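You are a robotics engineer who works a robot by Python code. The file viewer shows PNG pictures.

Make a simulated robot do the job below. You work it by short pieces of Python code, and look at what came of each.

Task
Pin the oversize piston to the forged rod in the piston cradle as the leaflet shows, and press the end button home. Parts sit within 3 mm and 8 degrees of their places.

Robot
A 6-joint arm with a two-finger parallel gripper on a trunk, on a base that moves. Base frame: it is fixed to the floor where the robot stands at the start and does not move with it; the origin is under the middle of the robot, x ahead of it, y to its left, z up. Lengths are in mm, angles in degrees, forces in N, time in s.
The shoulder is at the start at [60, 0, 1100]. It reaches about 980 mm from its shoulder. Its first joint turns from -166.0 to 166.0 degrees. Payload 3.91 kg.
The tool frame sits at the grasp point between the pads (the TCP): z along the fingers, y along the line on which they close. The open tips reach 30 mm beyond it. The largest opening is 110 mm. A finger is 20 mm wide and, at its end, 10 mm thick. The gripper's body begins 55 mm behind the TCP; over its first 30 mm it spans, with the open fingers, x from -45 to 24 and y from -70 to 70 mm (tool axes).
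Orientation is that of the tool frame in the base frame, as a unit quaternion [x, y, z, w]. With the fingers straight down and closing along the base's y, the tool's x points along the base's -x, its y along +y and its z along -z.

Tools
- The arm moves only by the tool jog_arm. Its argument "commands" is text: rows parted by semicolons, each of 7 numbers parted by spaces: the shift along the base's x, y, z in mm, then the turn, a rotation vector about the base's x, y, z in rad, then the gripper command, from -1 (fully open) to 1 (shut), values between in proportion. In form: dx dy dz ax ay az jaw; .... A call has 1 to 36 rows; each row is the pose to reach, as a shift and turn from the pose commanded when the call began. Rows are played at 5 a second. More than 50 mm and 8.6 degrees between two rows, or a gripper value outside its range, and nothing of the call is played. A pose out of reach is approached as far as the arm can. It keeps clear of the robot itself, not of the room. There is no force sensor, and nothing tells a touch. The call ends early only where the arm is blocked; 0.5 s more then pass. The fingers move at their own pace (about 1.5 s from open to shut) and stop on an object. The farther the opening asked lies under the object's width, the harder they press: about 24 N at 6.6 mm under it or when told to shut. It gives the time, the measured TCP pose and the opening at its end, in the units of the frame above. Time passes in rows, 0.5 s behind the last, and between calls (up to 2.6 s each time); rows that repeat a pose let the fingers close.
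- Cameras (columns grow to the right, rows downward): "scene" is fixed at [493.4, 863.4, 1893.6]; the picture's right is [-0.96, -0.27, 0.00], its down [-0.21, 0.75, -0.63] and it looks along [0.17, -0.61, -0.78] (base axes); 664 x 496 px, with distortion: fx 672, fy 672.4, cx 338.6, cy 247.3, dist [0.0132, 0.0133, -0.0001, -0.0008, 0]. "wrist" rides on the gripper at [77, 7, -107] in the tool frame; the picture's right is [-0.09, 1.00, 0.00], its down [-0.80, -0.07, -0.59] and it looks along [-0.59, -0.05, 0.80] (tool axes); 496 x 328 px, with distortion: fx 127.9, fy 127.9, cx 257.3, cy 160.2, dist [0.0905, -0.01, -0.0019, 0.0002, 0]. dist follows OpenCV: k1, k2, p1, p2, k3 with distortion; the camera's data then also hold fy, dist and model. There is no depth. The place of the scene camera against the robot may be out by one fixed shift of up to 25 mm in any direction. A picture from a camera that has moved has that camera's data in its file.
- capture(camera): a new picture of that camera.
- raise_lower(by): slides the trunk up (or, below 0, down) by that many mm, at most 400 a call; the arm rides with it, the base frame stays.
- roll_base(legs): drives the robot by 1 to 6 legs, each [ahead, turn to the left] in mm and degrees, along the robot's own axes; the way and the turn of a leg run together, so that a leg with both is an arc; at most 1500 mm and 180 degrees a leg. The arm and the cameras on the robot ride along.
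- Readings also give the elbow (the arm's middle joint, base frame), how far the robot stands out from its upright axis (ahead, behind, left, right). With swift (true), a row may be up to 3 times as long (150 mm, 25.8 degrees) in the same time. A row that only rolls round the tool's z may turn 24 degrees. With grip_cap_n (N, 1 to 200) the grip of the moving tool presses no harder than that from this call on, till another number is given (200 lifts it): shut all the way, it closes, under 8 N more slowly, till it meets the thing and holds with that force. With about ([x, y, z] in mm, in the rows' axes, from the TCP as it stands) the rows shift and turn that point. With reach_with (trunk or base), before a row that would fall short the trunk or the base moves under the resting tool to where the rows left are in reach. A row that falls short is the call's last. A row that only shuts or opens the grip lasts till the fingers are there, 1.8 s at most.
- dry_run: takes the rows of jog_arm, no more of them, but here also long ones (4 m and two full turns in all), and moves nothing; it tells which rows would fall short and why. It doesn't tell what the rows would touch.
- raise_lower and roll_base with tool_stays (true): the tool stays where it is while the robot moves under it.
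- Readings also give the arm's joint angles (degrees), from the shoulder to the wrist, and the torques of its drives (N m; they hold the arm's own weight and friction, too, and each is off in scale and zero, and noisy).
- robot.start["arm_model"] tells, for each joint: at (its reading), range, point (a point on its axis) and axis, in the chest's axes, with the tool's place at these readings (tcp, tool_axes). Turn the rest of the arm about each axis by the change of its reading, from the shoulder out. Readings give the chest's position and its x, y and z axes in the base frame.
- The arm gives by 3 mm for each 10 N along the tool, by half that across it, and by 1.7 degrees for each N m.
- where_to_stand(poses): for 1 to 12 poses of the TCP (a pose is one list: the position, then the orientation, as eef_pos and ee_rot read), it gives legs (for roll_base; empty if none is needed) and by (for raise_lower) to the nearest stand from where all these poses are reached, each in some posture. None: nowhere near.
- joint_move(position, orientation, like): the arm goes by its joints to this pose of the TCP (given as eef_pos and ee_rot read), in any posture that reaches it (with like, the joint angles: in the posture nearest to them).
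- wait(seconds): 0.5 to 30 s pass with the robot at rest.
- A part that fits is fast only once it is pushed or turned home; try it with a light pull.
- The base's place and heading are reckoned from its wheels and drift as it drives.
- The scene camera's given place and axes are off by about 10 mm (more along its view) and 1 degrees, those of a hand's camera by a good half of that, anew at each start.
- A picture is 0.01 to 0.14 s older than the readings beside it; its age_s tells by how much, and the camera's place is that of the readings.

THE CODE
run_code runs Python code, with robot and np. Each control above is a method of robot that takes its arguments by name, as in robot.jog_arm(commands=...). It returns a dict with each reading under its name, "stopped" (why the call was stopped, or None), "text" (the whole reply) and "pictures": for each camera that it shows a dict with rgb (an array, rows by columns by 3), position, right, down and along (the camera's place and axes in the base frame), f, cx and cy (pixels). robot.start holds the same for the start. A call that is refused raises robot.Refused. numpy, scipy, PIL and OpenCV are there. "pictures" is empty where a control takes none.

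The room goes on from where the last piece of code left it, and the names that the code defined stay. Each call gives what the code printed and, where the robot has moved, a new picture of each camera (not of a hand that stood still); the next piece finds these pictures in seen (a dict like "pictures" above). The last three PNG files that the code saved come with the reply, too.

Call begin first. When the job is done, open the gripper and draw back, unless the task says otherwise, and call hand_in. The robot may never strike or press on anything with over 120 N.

Request:
begin()

```text
The code runs in /workdir/runs/start0.
clock: 0.0
eef_pos: [460.8, 58.1, 1181.1]
ee_rot: [0.0, 1.0, -0.001, 0.0]
grip_width: 110.2
joint angles: [-8.3, 1.7, 0.0, 111.8, 0.0, 66.6, 8.3]
joint torques: [-0.42, -11.32, 0.84, -8.99, -0.1, -0.08, 0.02]
elbow: [109.9, 7.8, 1499.4]
trunk travel left (down, up): [-525.0, 85.0]
robot x, y, heading: [0.3, 1.5, 0.5]
stands out: [505.0, 260.0, 263.0, 263.0]
chest position: [1.4, 0.4, 1099.8]
chest axes: [[1.0, 0.0, -0.0001], [0.0, 1.0, 0.0], [0.0001, 0.0, 1.0]]
at 0 s; pictures: scene, wrist
```

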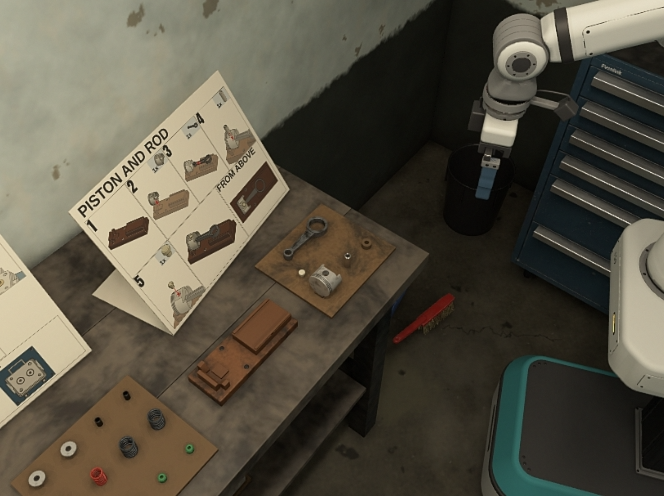

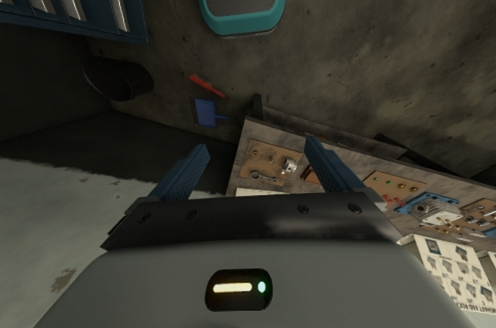

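```python
import cv2, json
from PIL import Image
s=robot.start
for k,v in s.items():
    if k!='pictures': print(k, v)
for c,p in s['pictures'].items():
    print(c,{k:(v if k!='rgb' else v.shape) for k,v in p.items()})
def save(im,name,box=None,z=1):
    if box: im=im[box[1]:box[3],box[0]:box[2]]
    im=cv2.resize(im,None,fx=z,fy=z,interpolation=cv2.INTER_CUBIC)
    Image.fromarray(im).save(name)
sc=s['pictures']['scene']['rgb']
save(sc,'a.png',(60,60,310,340),4)
save(sc,'b.png',(170,190,420,420),4)
```

```text
stopped None
text clock: 0.0
eef_pos: [460.8, 58.1, 1181.1]
ee_rot: [0.0, 1.0, -0.001, 0.0]
grip_width: 110.2
joint angles: [-8.3, 1.7, 0.0, 111.8, 0.0, 66.6, 8.3]
joint torques: [-0.42, -11.32, 0.84, -8.99, -0.1, -0.08, 0.02]
elbow: [109.9, 7.8, 1499.4]
trunk travel left (down, up): [-525.0, 85.0]
robot x, y, heading: [0.3, 1.5, 0.5]
stands out: [505.0, 260.0, 263.0, 263.0]
chest position: [1.4, 0.4, 1099.8]
chest axes: [[1.0, 0.0, -0.0001], [0.0, 1.0, 0.0], [0.0001, 0.0, 1.0]]
clock 0.0
eef_pos [460.8, 58.1, 1181.1]
ee_rot [0.0, 1.0, -0.001, 0.0]
grip_width 110.2
joint angles [-8.3, 1.7, 0.0, 111.8, 0.0, 66.6, 8.3]
joint torques [-0.42, -11.32, 0.84, -8.99, -0.1, -0.08, 0.02]
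elbow [109.9, 7.8, 1499.4]
trunk travel left (down, up) [-525.0, 85.0]
robot x, y, heading [0.3, 1.5, 0.5]
stands out [505.0, 260.0, 263.0, 263.0]
chest position [1.4, 0.4, 1099.8]
chest axes [[1.0, 0.0, -0.0001], [0.0, 1.0, 0.0], [0.0001, 0.0, 1.0]]
arm_model {'at': [-8.31, 1.66, 0.0, 111.78, -0.01, 66.56, 8.31], 'range': [[-164.0, 164.0], [-84.0, 118.0], [0.0, 0.0], [2.0, 147.0], [-164.0, 164.0], [-115.0, 115.0], [-172.0, 172.0]], 'point': [[59.9, 0.0, -159.8], [59.9, 0.0, 0.2], [63.4, 0.5, 120.1], [108.7, 7.1, 398.9], [231.1, 25.0, 386.5], [459.5, 58.4, 286.4], [459.5, 58.3, 216.4]], 'axis': [[0.0001, 0.0, -1.0], [-0.1446, 0.9895, 0.0], [0.0, 0.0, 0.0], [-0.1446, 0.9895, 0.0], [0.9079, 0.1327, -0.3977], [-0.1446, 0.9895, -0.0001], [0.0001, -0.0001, -1.0]], 'slides': [False, False, False, False, False, False, False], 'tcp': [459.6, 58.3, 81.4], 'tool_axes': [[-1.0, -0.0001, -0.0001], [-0.0001, 1.0, -0.0001], [0.0001, -0.0001, -1.0]]}
scene {'position': array([ 493.4,  863.4, 1893.6]), 'right': array([-0.9635, -0.2677,  0.    ]), 'down': array([-0.2078,  0.748 , -0.6304]), 'along': array([ 0.1688, -0.6073, -0.7763]), 'f': 672.0, 'cx': 338.6, 'cy': 247.3, 'fy': 672.4, 'dist': array([ 0.0132,  0.0133, -0.0001, -0.0008,  0.    ]), 'model': 'radial', 'age_s': 0.026, 'rgb': (496, 664, 3)}
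wrist {'position': array([ 382.1,   65.7, 1288.4]), 'right': array([ 8.780e-02,  9.961e-01, -3.000e-04]), 'down': array([ 0.801 , -0.0704,  0.5945]), 'along': array([ 0.5922, -0.0525, -0.8041]), 'f': 127.9, 'cx': 257.3, 'cy': 160.2, 'fy': 127.9, 'dist': array([ 0.0905, -0.01  , -0.0019,  0.0002,  0.    ]), 'model': 'radial', 'age_s': 0.015, 'rgb': (328, 496, 3)}
at 0 s; pictures: a.png, b.png
```

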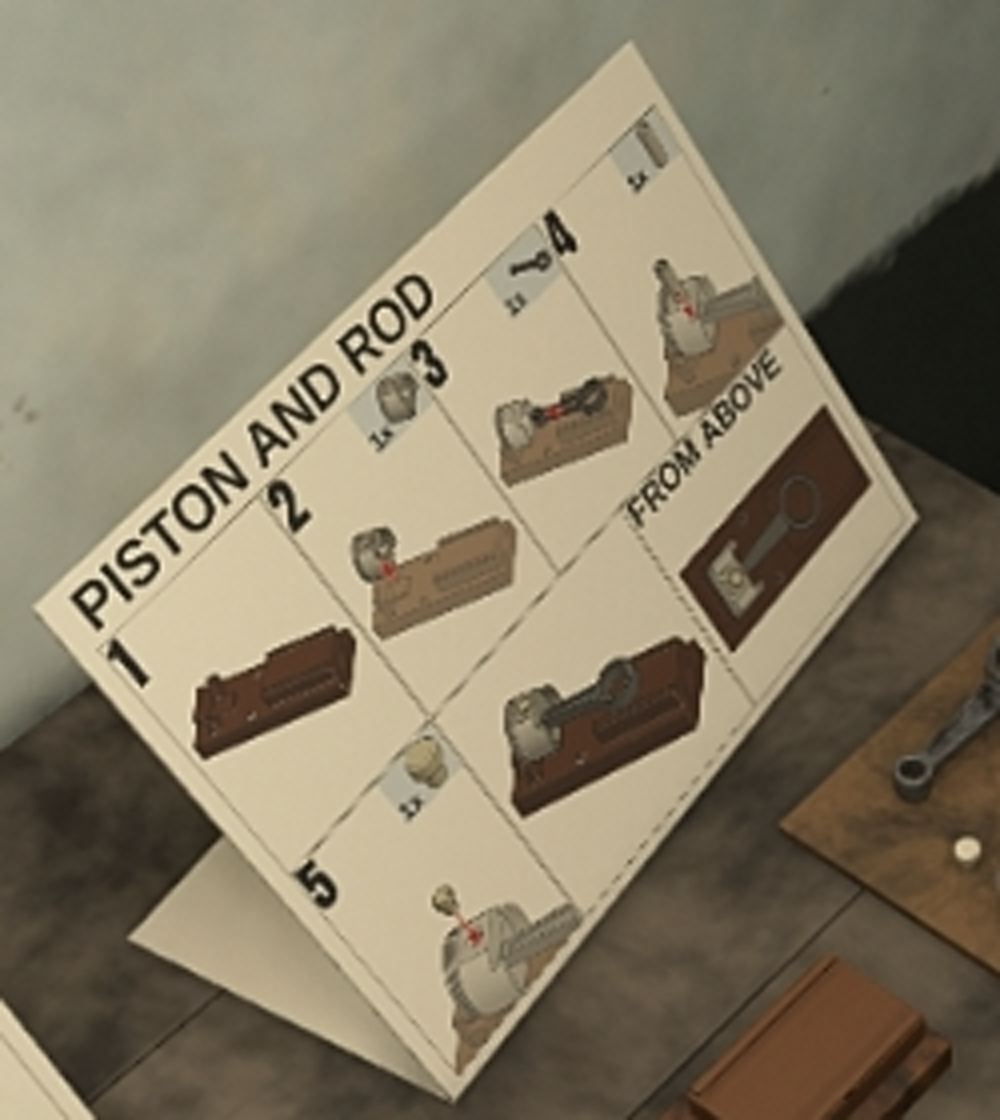

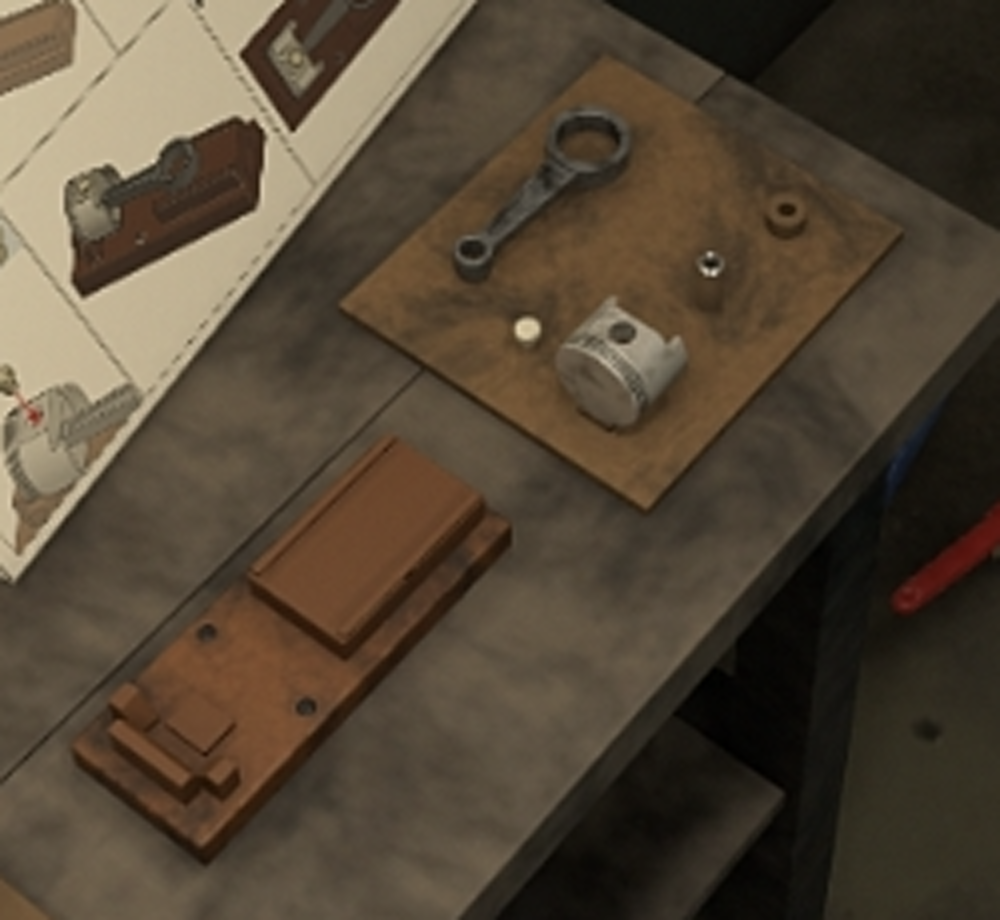

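```python
from scipy.spatial.transform import Rotation as Rot
np.set_printoptions(precision=1,suppress=True,linewidth=150)
def KD(p): return np.array([[p['f'],0,p['cx']],[0,p.get('fy',p['f']),p['cy']],[0,0,1.]]),np.array(p['dist'],float)
def Rc(p): return np.array([p['right'],p['down'],p['along']],float).T
def undist(p,uv):
    uv=np.atleast_2d(np.array(uv,float)); K,D=KD(p)
    return cv2.undistortPointsIter(uv.reshape(-1,1,2),K,D,None,None,(cv2.TERM_CRITERIA_COUNT|cv2.TERM_CRITERIA_EPS,100,1e-9)).reshape(-1,2)
def ray(p,uv):
    n=undist(p,uv)[0]; d=Rc(p)@np.array([n[0],n[1],1]); return np.array(p['position'],float),d/np.linalg.norm(d)
def onz(p,uv,z):
    o,d=ray(p,uv); return o+d*(z-o[2])/d[2]
def proj(p,X):
    X=np.atleast_2d(np.array(X,float)); K,D=KD(p)
    Xc=(X-p['position'])@Rc(p)
    return cv2.projectPoints(Xc,np.zeros(3),np.zeros(3),K,D)[0].reshape(-1,2)
def tri(obs):
    A=np.zeros((3,3));b=np.zeros(3);rs=[ray(p,uv) for p,uv in obs]
    for o,d in rs:
        M=np.eye(3)-np.outer(d,d);A+=M;b+=M@o
    X=np.linalg.solve(A,b)
    return X,[round(float(np.linalg.norm(np.cross(X-o,d))),1) for o,d in rs]
S0=s['pictures']['scene'];W0=s['pictures']['wrist']
save(W0['rgb'],'a.png',(220,110,496,328),4)
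print(tri([(S0,(325,281)),(W0,(290,166))]))
print(tri([(S0,(317,225)),(W0,(255,175))]))
print(tri([(S0,(428,254)),(W0,(245,116))]))
```

```text
(array([712.9, 165.7, 894.1]), [0.6, 0.6])
(array([772.3,  20.2, 870.2]), [1.4, 1.4])
(array([535.4,   5.1, 828.3]), [11.5, 11.5])
at 0 s; pictures: a.png
```

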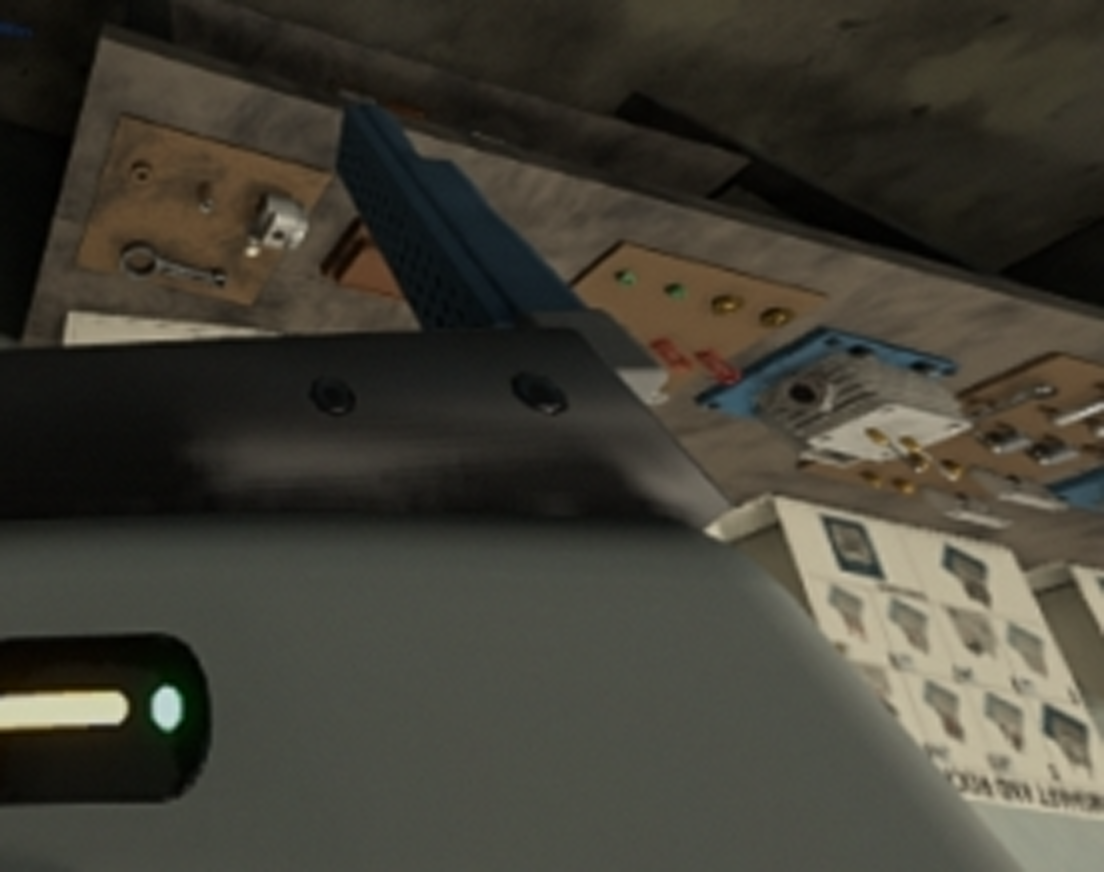

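```python
def bz(u,v): return (170+u/4,190+v/4)
for n,uv in dict(mat1=bz(607,55),mat2=bz(902,232),mat3=bz(648,508),mat4=bz(340,305),cr1=bz(205,862),cr2=bz(72,765),cr3=bz(512,545),tab1=(428,254),tab2=(225,496),tab3=(278,168),piston=bz(620,380),big=bz(590,145),small=bz(472,262),btn=bz(527,335),pin=bz(708,295),ring=bz(786,220),leaf1=(173,335),leaf2=(289,189),leaf3=(92,295),lf2=(91,351)).items():
    print(n,onz(S0,uv,860))
print(tri([(S0,bz(607,55)),(W0,(220+78/4,110+265/4))]))
print(tri([(S0,bz(902,232)),(W0,(220+124/4,110+117/4))]))
print(tri([(S0,bz(648,508)),(W0,(220+333/4,110+175/4))]))
print(tri([(S0,bz(340,305)),(W0,(220+250/4,110+303/4))]))
print(tri([(S0,(428,254)),(W0,(220+105/4,110+28/4))]))
```

```text
mat1 [783.5 -48.7 860. ]
mat2 [609.1  26.4 860. ]
mat3 [685.9 216.  860. ]
mat4 [861.4 143.7 860. ]
cr1 [815.3 433.  860. ]
cr2 [886.6 406.4 860. ]
cr3 [739.7 251.6 860. ]
tab1 [544.3  24.1 860. ]
tab2 [754.1 570.1 860. ]
tab3 [ 905.9 -125.1  860. ]
piston [718.4 150.3 860. ]
big [774.2  13.2 860. ]
small [808.2 101.3 860. ]
btn [768.8 136.7 860. ]
pin [691.4  90.1 860. ]
ring [666.3  34.3 860. ]
leaf1 [949.5 328.8 860. ]
leaf2 [862.8 -71.  860. ]
leaf3 [1131.3  288.7  860. ]
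lf2 [1074.2  397.1  860. ]
(array([784.7, -52.3, 856.3]), [0.3, 0.3])
(array([607.7,  20.5, 849.7]), [3.1, 3.1])
(array([682.7, 220.2, 863.6]), [2.9, 2.9])
(array([860.4, 145.4, 861.9]), [0.4, 0.4])
(array([536.1,  10.2, 835.1]), [10.5, 10.5])
at 0 s; pictures: none, as the robot has not moved
```

```python
for n,uv in dict(brush1=(393,342),brush2=(453,297),basecorner=(510,362),basefront=(482,480),leg=(362,436),bucket=(474,215)).items():
    print(n,onz(S0,uv,0),onz(S0,uv,250))
def Rdown(yaw):  # yaw: direction of the tool's -x in the base frame (deg)
    return Rot.from_euler('z',yaw,degrees=True)*Rot.from_quat([0,1,0,0])
poses=[list(p)+list(Rdown(y).as_quat()) for p in [(850,410,900),(700,40,900),(790,280,900)] for y in (69,-111,-21)]
print(robot.where_to_stand(poses=poses))
save(W0['rgb'],'a.png',(150,0,496,200),3)
```

```text
brush1 [ 628.1 -282.8    0. ] [ 610.3 -131.5  250. ]
brush2 [ 469.1 -511.8    0. ] [ 472.3 -330.2  250. ]
basecorner [ 253.  -310.9    0. ] [ 284.7 -155.9  250. ]
basefront [287.2  89.9   0. ] [314.4 192.1 250. ]
leg [646.3  54.9  -0. ] [626.1 161.6 250. ]
bucket [ 454.5 -906.1   -0. ] [ 459.6 -672.5  250. ]
{'stopped': None, 'text': 'legs: [[0.0, 33.7], [270.4, 0.0], [0.0, -33.7]]\nby: 0.0', 'legs': [[0.0, 33.7], [270.4, 0.0], [0.0, -33.7]], 'by': 0.0, 'pictures': {}}
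at 0 s; pictures: scene, wrist, a.png
```

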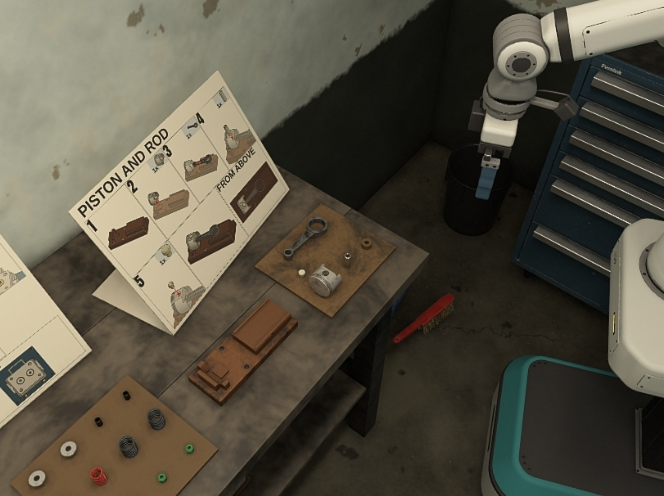

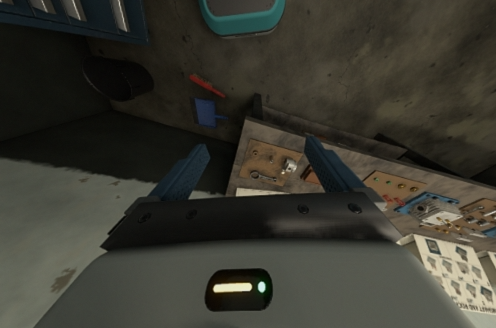

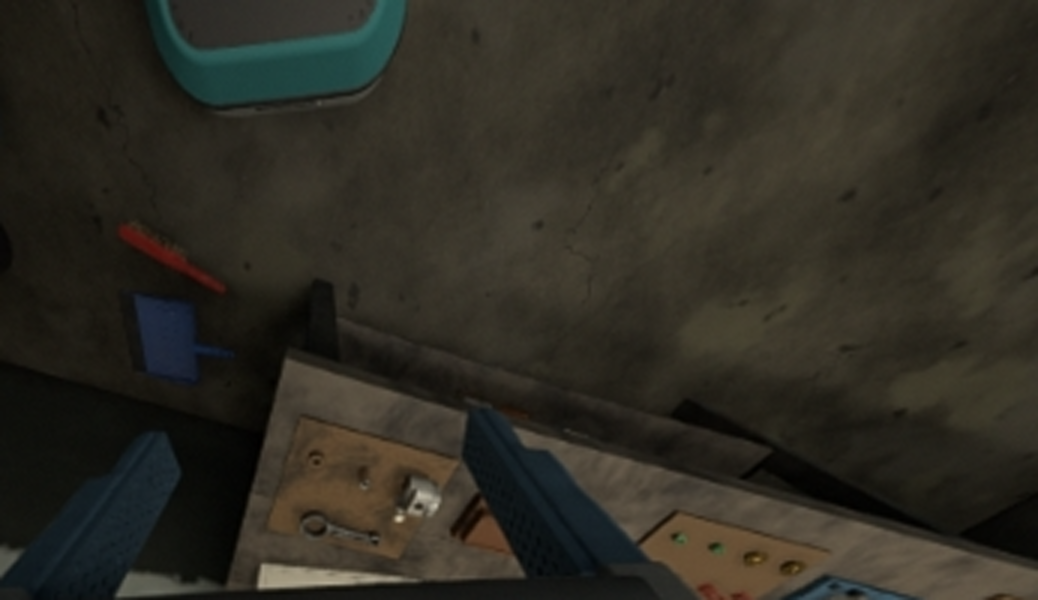

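```python
r=robot.roll_base(legs=[[0,59],[480,0],[0,-80.5]])
print(r['text'])
```

```text
clock: 10.1
eef_pos: [711.9, 307.7, 1180.6]
ee_rot: [0.189, 0.982, -0.002, 0.0]
grip_width: 110.2
joint angles: [-8.2, 1.6, 0.0, 111.8, -0.1, 66.5, 8.2]
joint torques: [-0.35, -11.04, 0.78, -9.19, -0.1, -0.03, 0.01]
elbow: [367.2, 391.2, 1496.8]
trunk travel left (down, up): [-525.0, 85.0]
robot x, y, heading: [262.5, 425.5, -21.8]
stands out: [506.0, 260.0, 263.0, 263.0]
chest position: [264.2, 424.8, 1099.8]
chest axes: [[0.9286, -0.3711, -0.0005], [0.3711, 0.9286, -0.0002], [0.0006, 0.0, 1.0]]
at 10 s; pictures: scene, wrist
```

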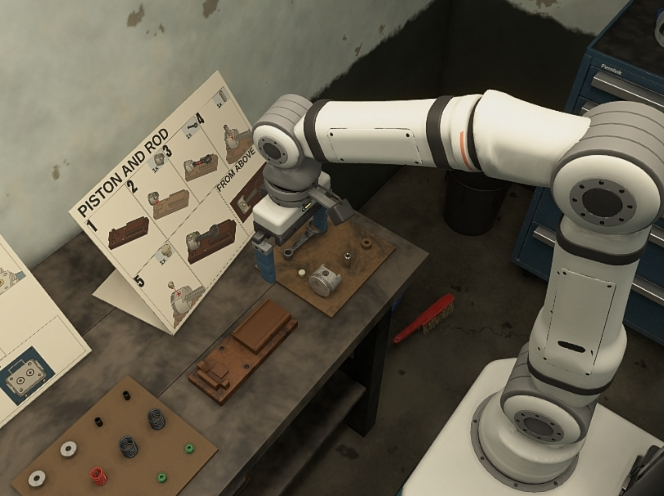

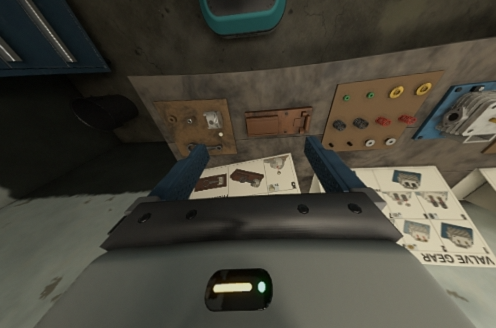

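```python
import pickle
HD=-21.5
Bz=Rot.from_euler('z',HD,degrees=True)
def B(n,t,z): return Bz.apply([n,t,z])
def toB(X): return Bz.inv().apply(X)
class St: pass
st=St(); st.p=np.array(r['eef_pos']); st.R=Rot.from_quat(r['ee_rot']); st.jaw=-1; st.r=r
LOG=[]
def jw(w): return float(np.clip(1-2*w/110.,-1,1))
def path(way,step=30,astep=7,hold=0,verbose=True,**kw):
    # way: list of (pos,R,jaw); pos/R/jaw may be None
    rows=[];p,R,j=st.p.copy(),st.R,st.jaw
    for (p2,R2,j2) in way:
        p2=p if p2 is None else np.array(p2,float); R2=R if R2 is None else R2; j2=j if j2 is None else j2
        dv=(R2*R.inv()).as_rotvec()
        n=int(max(1,np.ceil(np.linalg.norm(p2-p)/step-1e-6),np.ceil(np.degrees(np.linalg.norm(dv))/astep-1e-6)))
        for i in range(1,n+1):
            rows.append((p+(p2-p)*i/n,Rot.from_rotvec(dv*i/n)*R,j2))
        p,R,j=p2,R2,j2
    rows+= [rows[-1]]*hold
    while rows:
        ch,rows=rows[:36],rows[36:]
        txt=';'.join(' '.join('%.5f'%x for x in list(a-st.p)+list((b*st.R.inv()).as_rotvec())+[c]) for a,b,c in ch)
        r=robot.jog_arm(commands=txt,**kw); st.r=r
        if r['stopped']:
            print('STOPPED',r['stopped'],r['text'])
            st.p=np.array(r['eef_pos']);st.R=Rot.from_quat(r['ee_rot']);st.jaw=ch[-1][2]
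            return r
        st.p,st.R,st.jaw=ch[-1]
    if verbose: rep(r)
    return r
def rep(r):
    e=np.array(r['eef_pos']);q=Rot.from_quat(r['ee_rot'])
    print('t',r['clock'],'B',toB(e),'errB',toB(e-st.p),'rot err',np.degrees(toB((q*st.R.inv()).as_rotvec())).round(2),'w',r['grip_width'],'q',r['joint angles'],'tau',r['joint torques'])
def go(p=None,R=None,jaw=None,**kw): return path([(p,R,jaw)],**kw)
def RB(yaw,tilt=0): # yaw of tool -x relative to bench n; tilt about tool y
    return Rdown(HD+yaw)*Rot.from_euler('y',tilt,degrees=True)
def snap(cam='wrist',tag=''):
    r=robot.capture(camera=cam); p=dict(r['pictures'][cam])
    src=r if 'eef_pos' in r else st.r
    p['eef']=np.array(src['eef_pos']);p['q']=np.array(src['ee_rot']);p['w']=src['grip_width'];p['cmd']=(st.p.copy(),st.R.as_quat());p['tag']=tag;p['cam']=cam
    LOG.append(p);p['i']=len(LOG)-1
    return p
W1=snap(); print(robot.capture(camera='wrist')['text'])
print(toB(st.p))
for n,uv in dict(mat1=bz(607,55),mat2=bz(902,232),mat3=bz(648,508),mat4=bz(340,305),cr1=bz(205,862),cr2=bz(72,765),cr3=bz(512,545),tab1=(428,254),tab2=(225,496),piston=bz(620,380),big=bz(590,145),small=bz(472,262),btn=bz(527,335),pin=bz(708,295),ring=bz(786,220),leaf1=(173,335),leaf2=(289,189),leaf3=(92,295),lf2=(91,351)).items():
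    print(n,toB(onz(S0,uv,860)))
for z in (1050,1100,1150): print(z,toB(onz(S0,(68,212),z)),toB(onz(S0,(218,70),z)))
save(W1['rgb'],'a.png',(140,70,350,210),5)
```

```text
taken
[ 549.6  547.2 1180.6]
mat1 [746.8 241.8 860. ]
mat2 [557.1 247.8 860. ]
mat3 [559.  452.4 860. ]
mat4 [748.9 449.4 860. ]
cr1 [599.9 701.7 860. ]
cr2 [675.9 703.1 860. ]
cr3 [596.  505.1 860. ]
tab1 [497.6 221.9 860. ]
tab2 [492.7 806.8 860. ]
piston [613.3 403.1 860. ]
big [715.5 296.1 860. ]
small [714.8 390.5 860. ]
btn [665.2 409.  860. ]
pin [610.3 337.2 860. ]
ring [607.4 276.1 860. ]
leaf1 [762.9 653.9 860. ]
leaf2 [828.8 250.2 860. ]
leaf3 [946.7 683.2 860. ]
lf2 [853.9 763.1 860. ]
1050 [ 964.8  650.5 1050. ] [1034.9  212.3 1050. ]
1100 [ 916.1  670.3 1100. ] [ 982.  258. 1100.]
1150 [ 867.3  690.1 1150. ] [ 929.2  303.8 1150. ]
at 10 s; pictures: a.png
```

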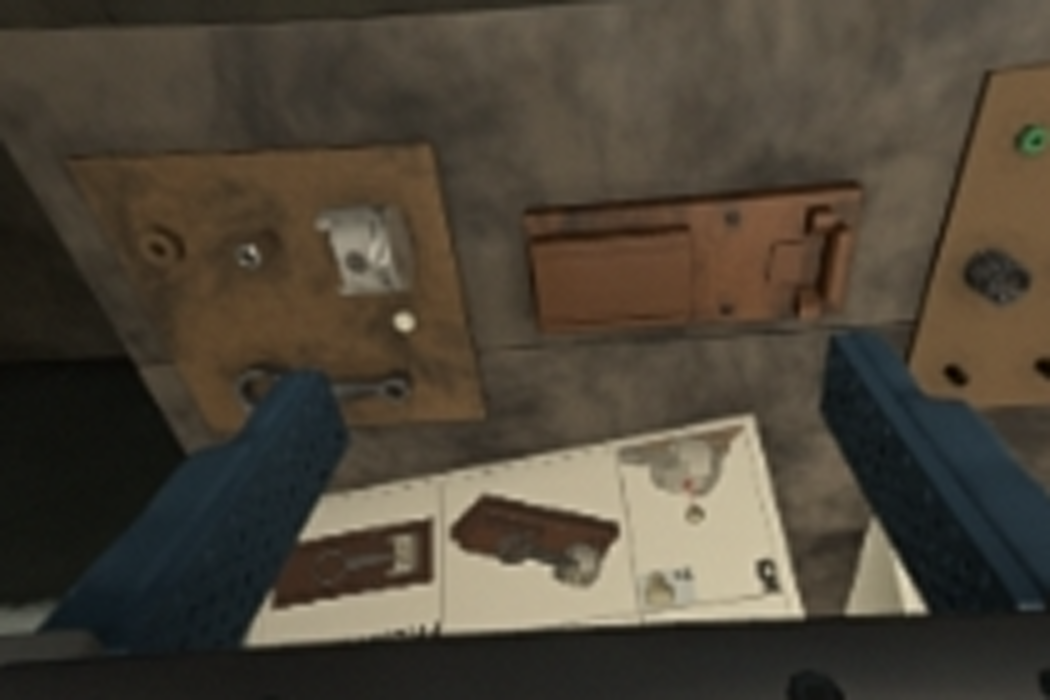

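```python
Rl=RB(9,-50); print(toB(Rl.apply([0,0,1])))
if toB(Rl.apply([0,0,1]))[0]<0: Rl=RB(9,50); print(toB(Rl.apply([0,0,1])))
go(B(700,450,1090),Rl,hold=2)
W2=snap()
save(W2['rgb'][::-1,::-1],'a.png',(60,110,440,328),3)
```

```text
[ 0.8  0.1 -0.6]
t 12.8 B [ 703.7  448.6 1090.5] errB [ 3.7 -1.4  0.5] rot err [ 0.1  0.  -0.1] w 110.2 q [9.5, 14.0, 0.0, 125.3, 117.6, 16.2, -130.7] tau [-0.13, -14.9, 0.83, -8.03, 0.18, 0.62, -0.05]
at 13 s; pictures: scene, wrist, a.png
```

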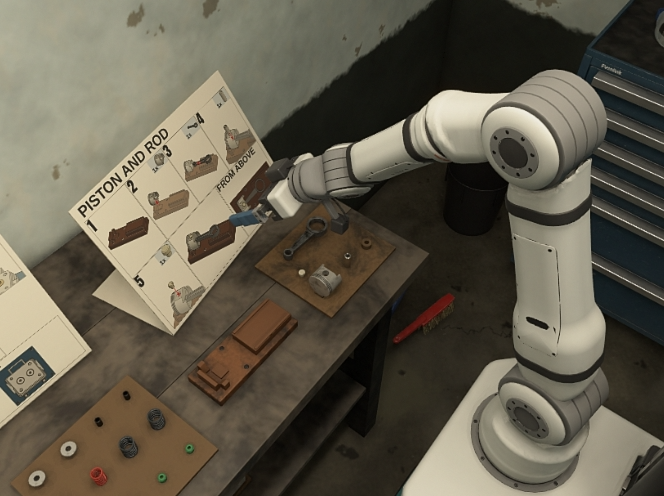

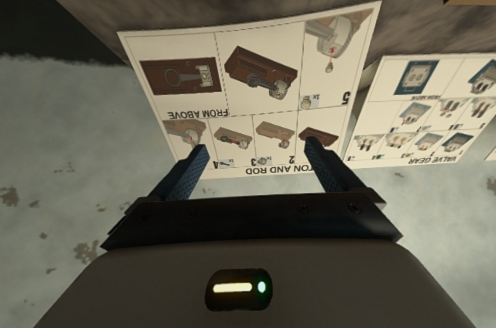

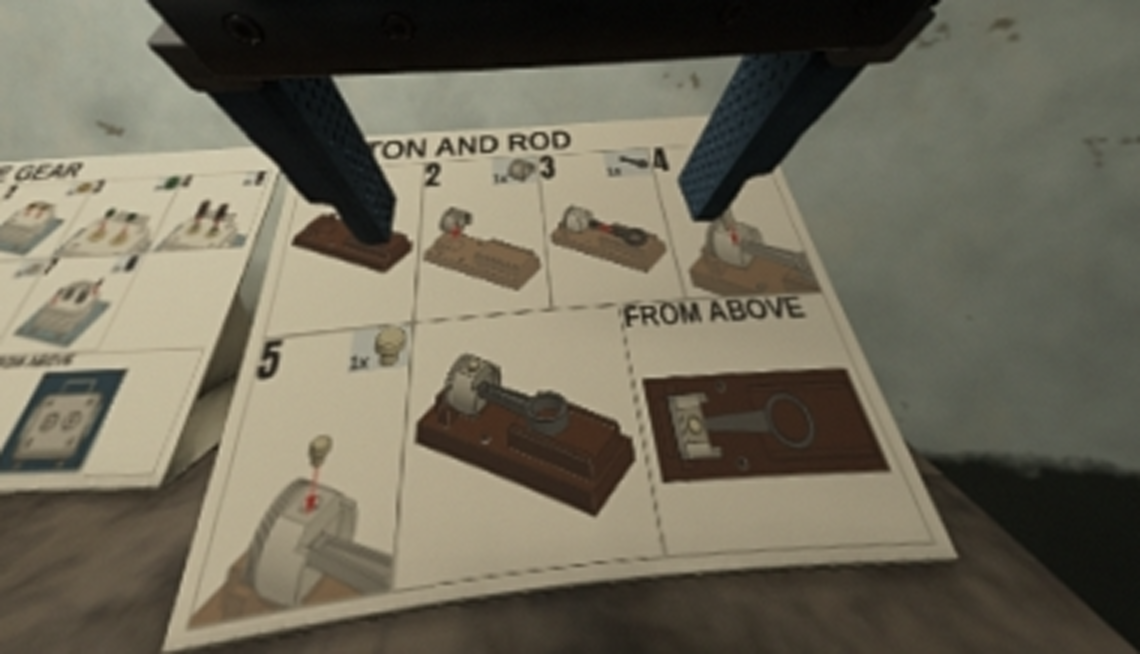

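```python
def f2(u,v): return (495-(60+(u+.5)/3-.5),327-(110+(v+.5)/3-.5))
def f1(u,v): return (140+(u+.5)/5-.5,70+(v+.5)/5-.5)
for a,b in [((753,415),(162,652)),((696,514),(320,448)),((767,575),(270,358)),((580,565),(468,385)),((402,555),(693,426))]:
    X,e=tri([(W1,f1(*a)),(W2,f2(*b))]);print(toB(X),e)
for a,b in [((173,335),(162,652)),((289,189),(957,559)),((136,281),(270,358)),((133,187),(432,175)),((200,118),(661,159))]:
    X,e=tri([(S0,a),(W2,f2(*b))]);print(toB(X),e)
```

```text
[756.4 657.2 861. ] [3.3, 3.3]
[804.2 606.1 919.7] [2.6, 2.6]
[821.  649.3 969.4] [2.6, 2.6]
[829.7 515.8 940.2] [3.2, 3.2]
[846.  363.6 901. ] [2.3, 2.3]
[756.3 655.9 862.7] [4.3, 4.3]
[864.2 207.7 807.3] [4.2, 4.2]
[823.7 652.  967.6] [2.3, 2.3]
[ 896.   558.8 1080. ] [1.7, 1.7]
[ 932.7  359.2 1078.1] [4.0, 4.0]
at 13 s; pictures: none, as the robot has not moved
```

```python
L0=np.array([756,657,862.]);a=np.radians(10)
Ln=np.array([np.cos(a)*.866,np.sin(a)*.866,-.5]);Lu=np.array([np.sin(a),-np.cos(a),0]);Lv=np.array([np.cos(a)*.5,np.sin(a)*.5,.866])
def rect(p,O,U,V,ur,vr,s):
    us=np.arange(ur[0],ur[1],1/s);vs=np.arange(vr[0],vr[1],1/s)
    uu,vv=np.meshgrid(us,vs);X=O+uu[...,None]*U+vv[...,None]*V
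    m=proj(p,X.reshape(-1,3)).reshape(len(vs),len(us),2).astype(np.float32)
    return cv2.remap(p['rgb'],m[...,0],m[...,1],cv2.INTER_CUBIC)
Rl=RB(10,-45)
ims=[]
for u,v in [(320,190),(110,190),(110,290),(300,290)]:
    P=L0+u*Lu+v*Lv-68*Ln
    go(B(*P),Rl,hold=2); p=snap()
    ims.append(rect(p,B(*L0),B(*Lu),-B(*Lv),(u-130,u+130),(-v-20,-v+190),3))
Image.fromarray(np.hstack([ims[1],ims[0]])).save('a.png')
Image.fromarray(np.hstack([ims[2],ims[3]])).save('b.png')
```

```text
t 14.8 B [ 848.9  347.9 1062. ] errB [ 1.7 -0.2  1.5] rot err [-0.  -0.   0.2] w 110.2 q [16.7, 35.9, 0.0, 91.4, 60.8, 21.6, -79.1] tau [-0.7, -23.69, 0.92, -8.73, 0.26, -0.36, -0.01]
t 16.8 B [ 809.6  555.  1058.5] errB [-1.1  0.1 -2. ] rot err [-0.1 -0.1  0.1] w 110.2 q [-4.4, 28.5, 0.0, 105.4, 73.5, 4.4, -77.8] tau [0.03, -20.5, 0.6, -9.02, -0.11, -0.21, -0.04]
t 18.1 B [ 860.4  564.  1146.5] errB [ 0.5  0.3 -0.6] rot err [-0.1 -0.1  0.1] w 110.2 q [-5.0, 28.7, 0.0, 89.5, 12.8, 17.4, -16.2] tau [-0.27, -22.29, 0.86, -9.53, 0.05, -1.05, -0.03]
t 20.1 B [ 893.6  377.4 1149.3] errB [0.7 0.8 2.2] rot err [-0.1 -0.1  0.1] w 110.2 q [12.9, 35.2, 0.0, 77.8, 35.3, 29.0, -48.9] tau [-0.5, -24.74, 0.87, -9.93, 0.19, -0.76, 0.01]
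at 20 s; pictures: scene, wrist, a.png, b.png
```

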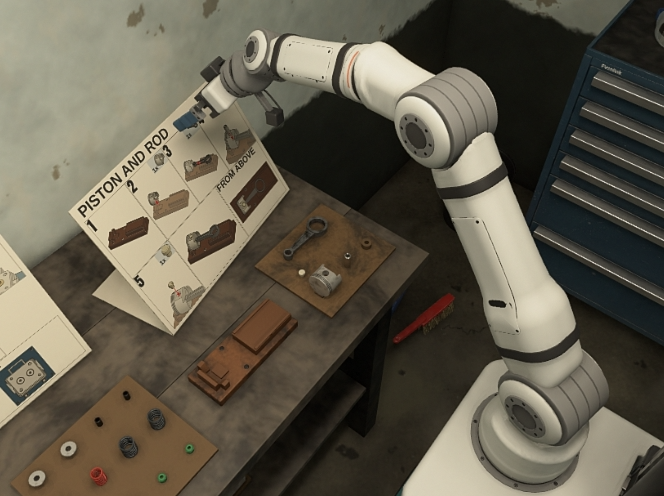

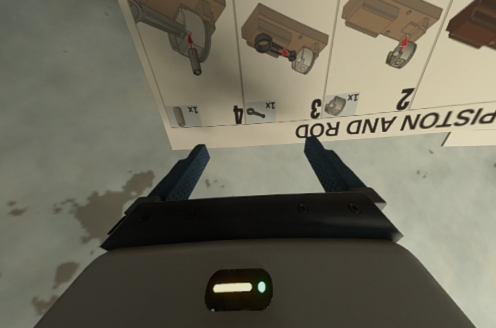

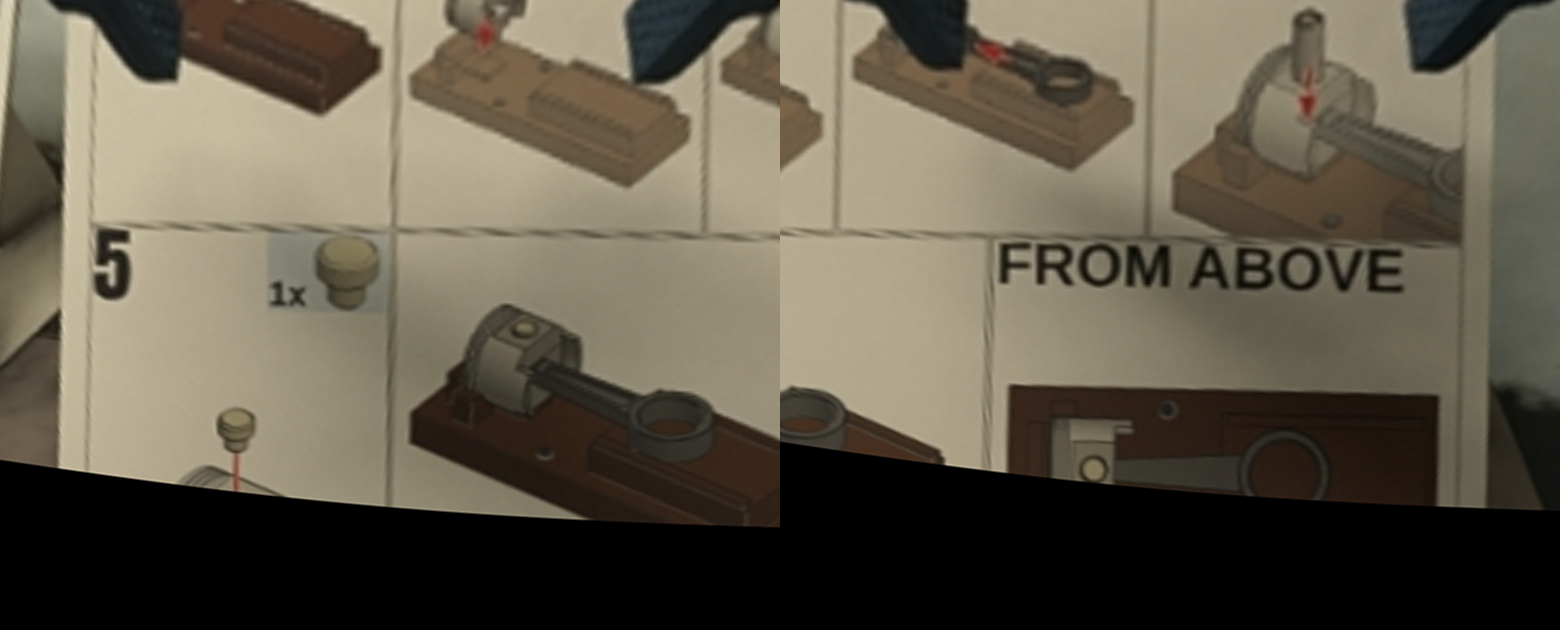

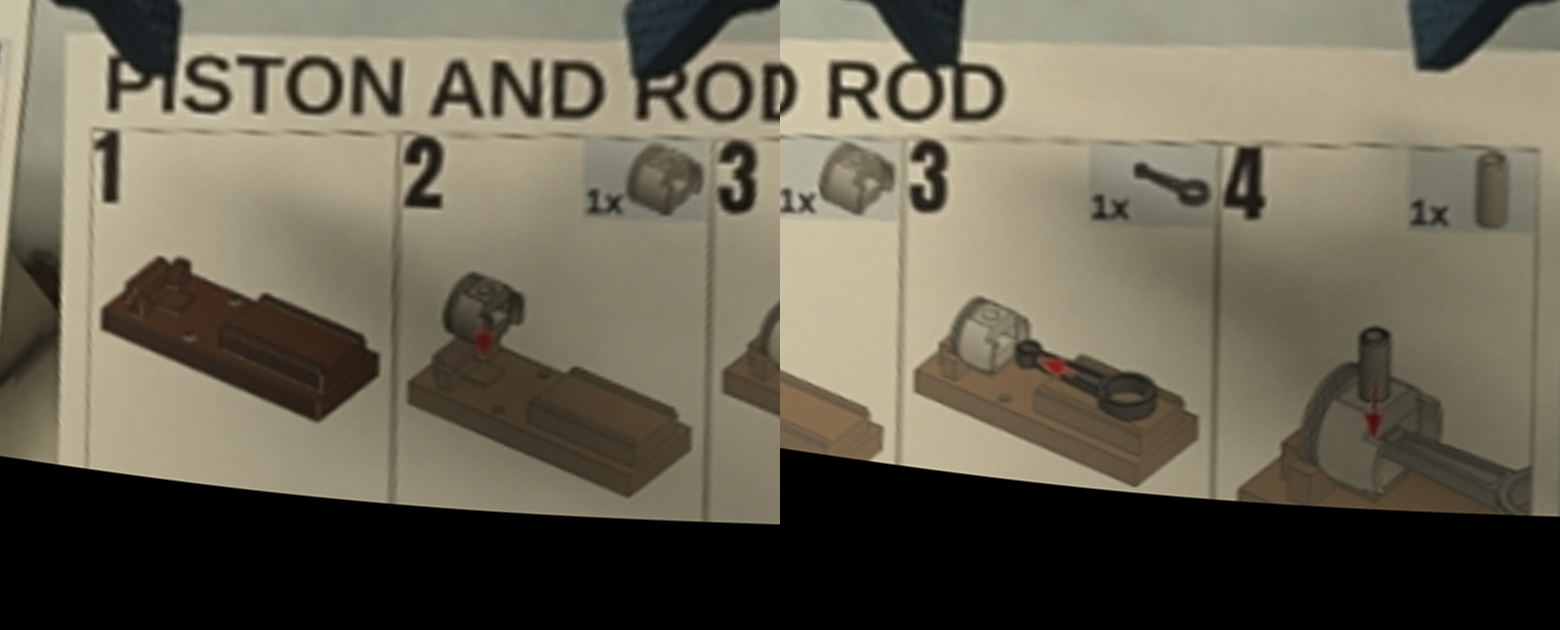

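```python
ims=[]
for u,v in [(335,125),(215,125)]:
    P=L0+u*Lu+v*Lv-68*Ln
    go(B(*P),Rl,hold=2); p=snap()
    ims.append(rect(p,B(*L0),B(*Lu),-B(*Lv),(u-90,u+90) if u>300 else (0,290),(-v-30,-v+130),5))
Image.fromarray(ims[0]).save('a.png')
Image.fromarray(ims[1]).save('b.png')
```

```text
t 21.7 B [ 818.   327.5 1003.7] errB [ 0.3 -0.2 -0.5] rot err [-0.1 -0.2  0.1] w 110.2 q [19.7, 38.2, 0.0, 98.4, 83.5, 20.9, -105.4] tau [-0.93, -23.8, 0.77, -8.44, 0.13, 0.02, 0.01]
t 23.0 B [ 799.9  446.2 1004.7] errB [3.  0.3 0.5] rot err [-0.1 -0.1  0. ] w 110.2 q [7.7, 33.0, 0.0, 108.1, 110.4, 13.4, -124.0] tau [-0.15, -21.35, 0.54, -8.06, 0.02, 0.47, 0.02]
at 23 s; pictures: scene, wrist, a.png, b.png
```

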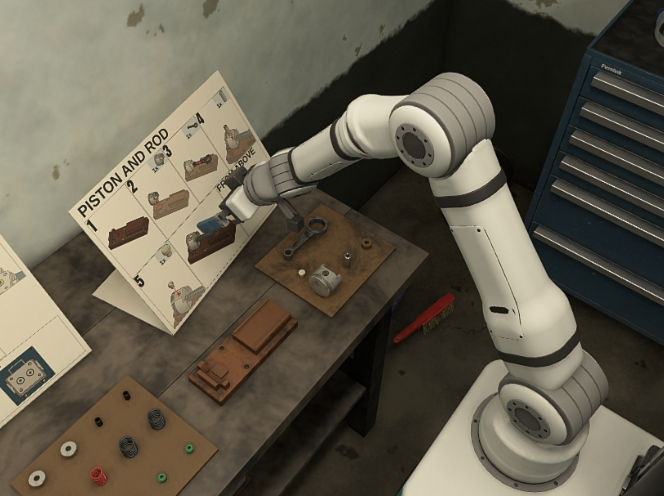

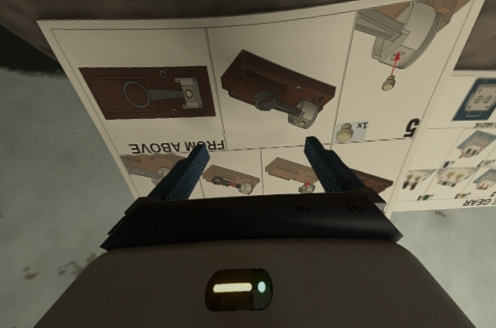

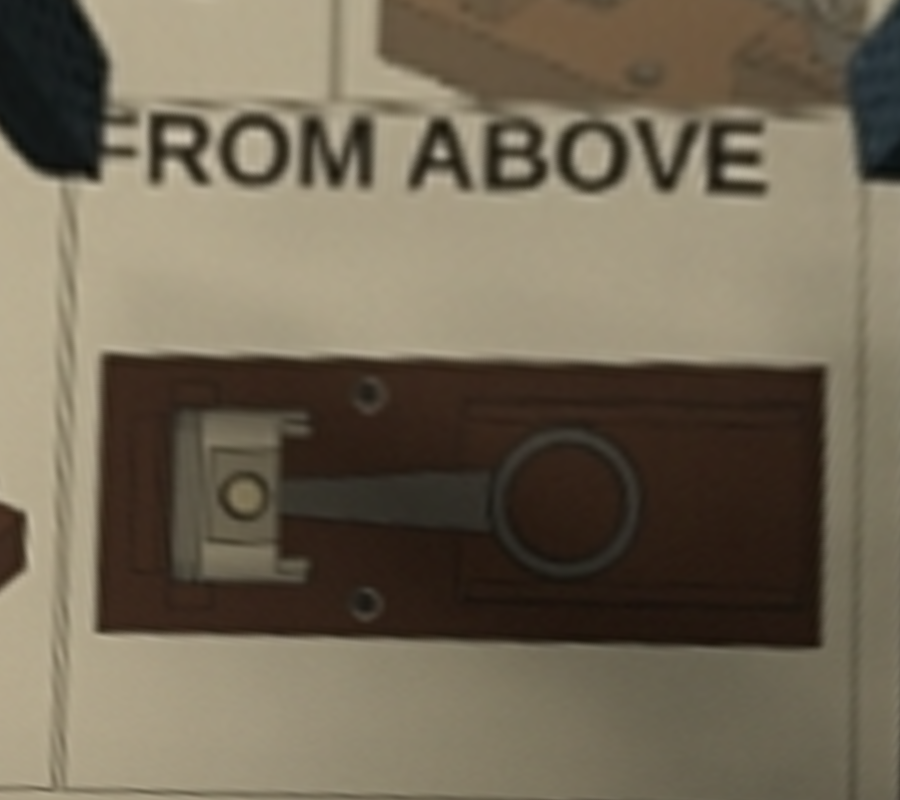

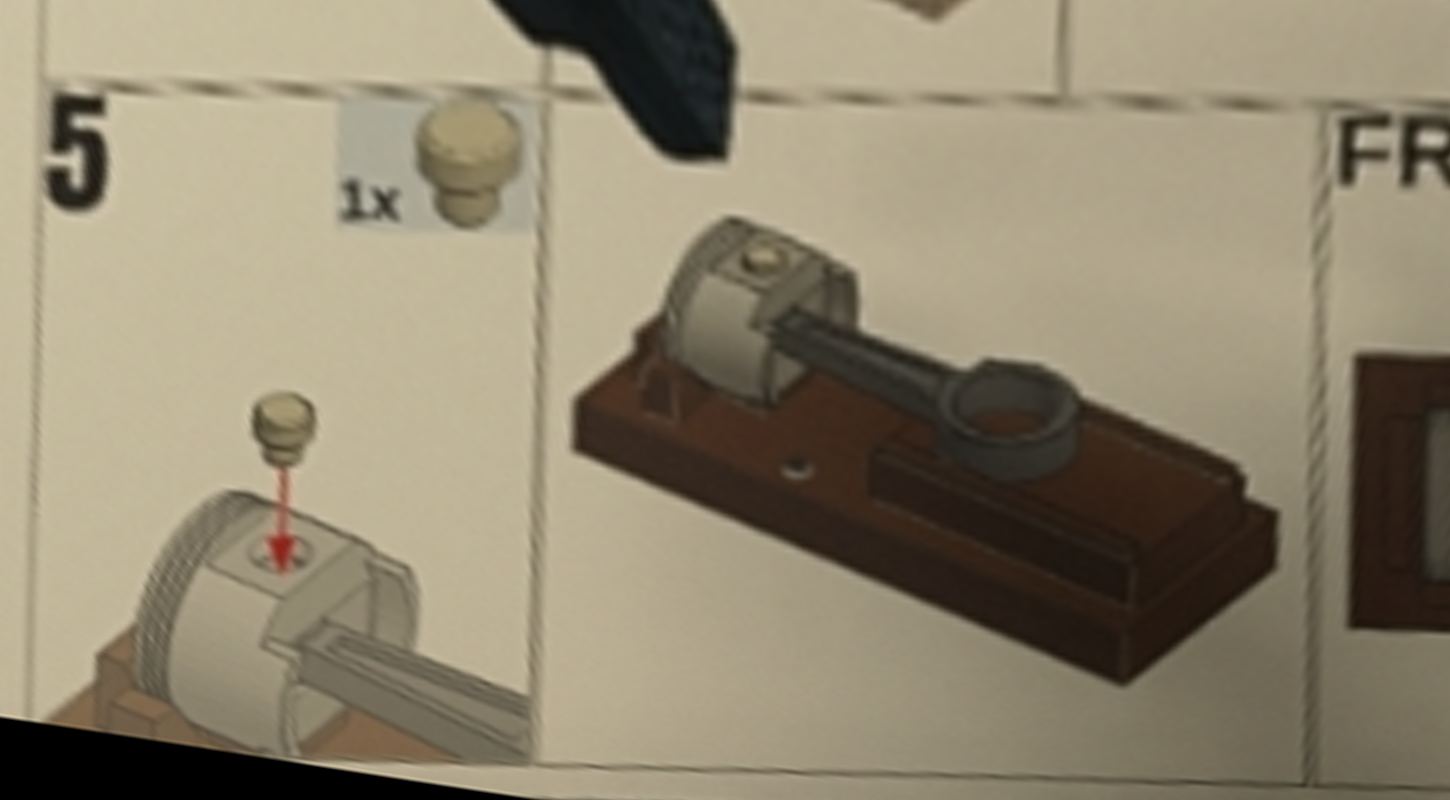

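```python
path([(B(760,440,1060),RB(10,-35),None),(B(660,400,1040),RB(0),None)],hold=1)
go(B(650,370,990),RB(90),hold=2,astep=8); p=snap(tag='mat')
save(p['rgb'],'a.png',(130,20,390,210),5)
```

```text
t 25.4 B [ 659.5  400.3 1042.2] errB [-0.5  0.3  2.2] rot err [0.2 0.  0.1] w 110.2 q [9.9, 25.2, 0.0, 103.0, 0.2, 51.9, -10.4] tau [-0.55, -19.32, 0.63, -8.66, -0.15, -0.02, -0.04]
t 28.2 B [651.6 369.5 989.2] errB [ 1.6 -0.5 -0.8] rot err [0.1 0.2 0.1] w 110.2 q [13.5, 29.3, 0.0, 105.8, 0.1, 45.1, -103.9] tau [-0.58, -19.98, 0.8, -7.58, -0.12, -0.1, 0.03]
at 28 s; pictures: scene, wrist, a.png
```

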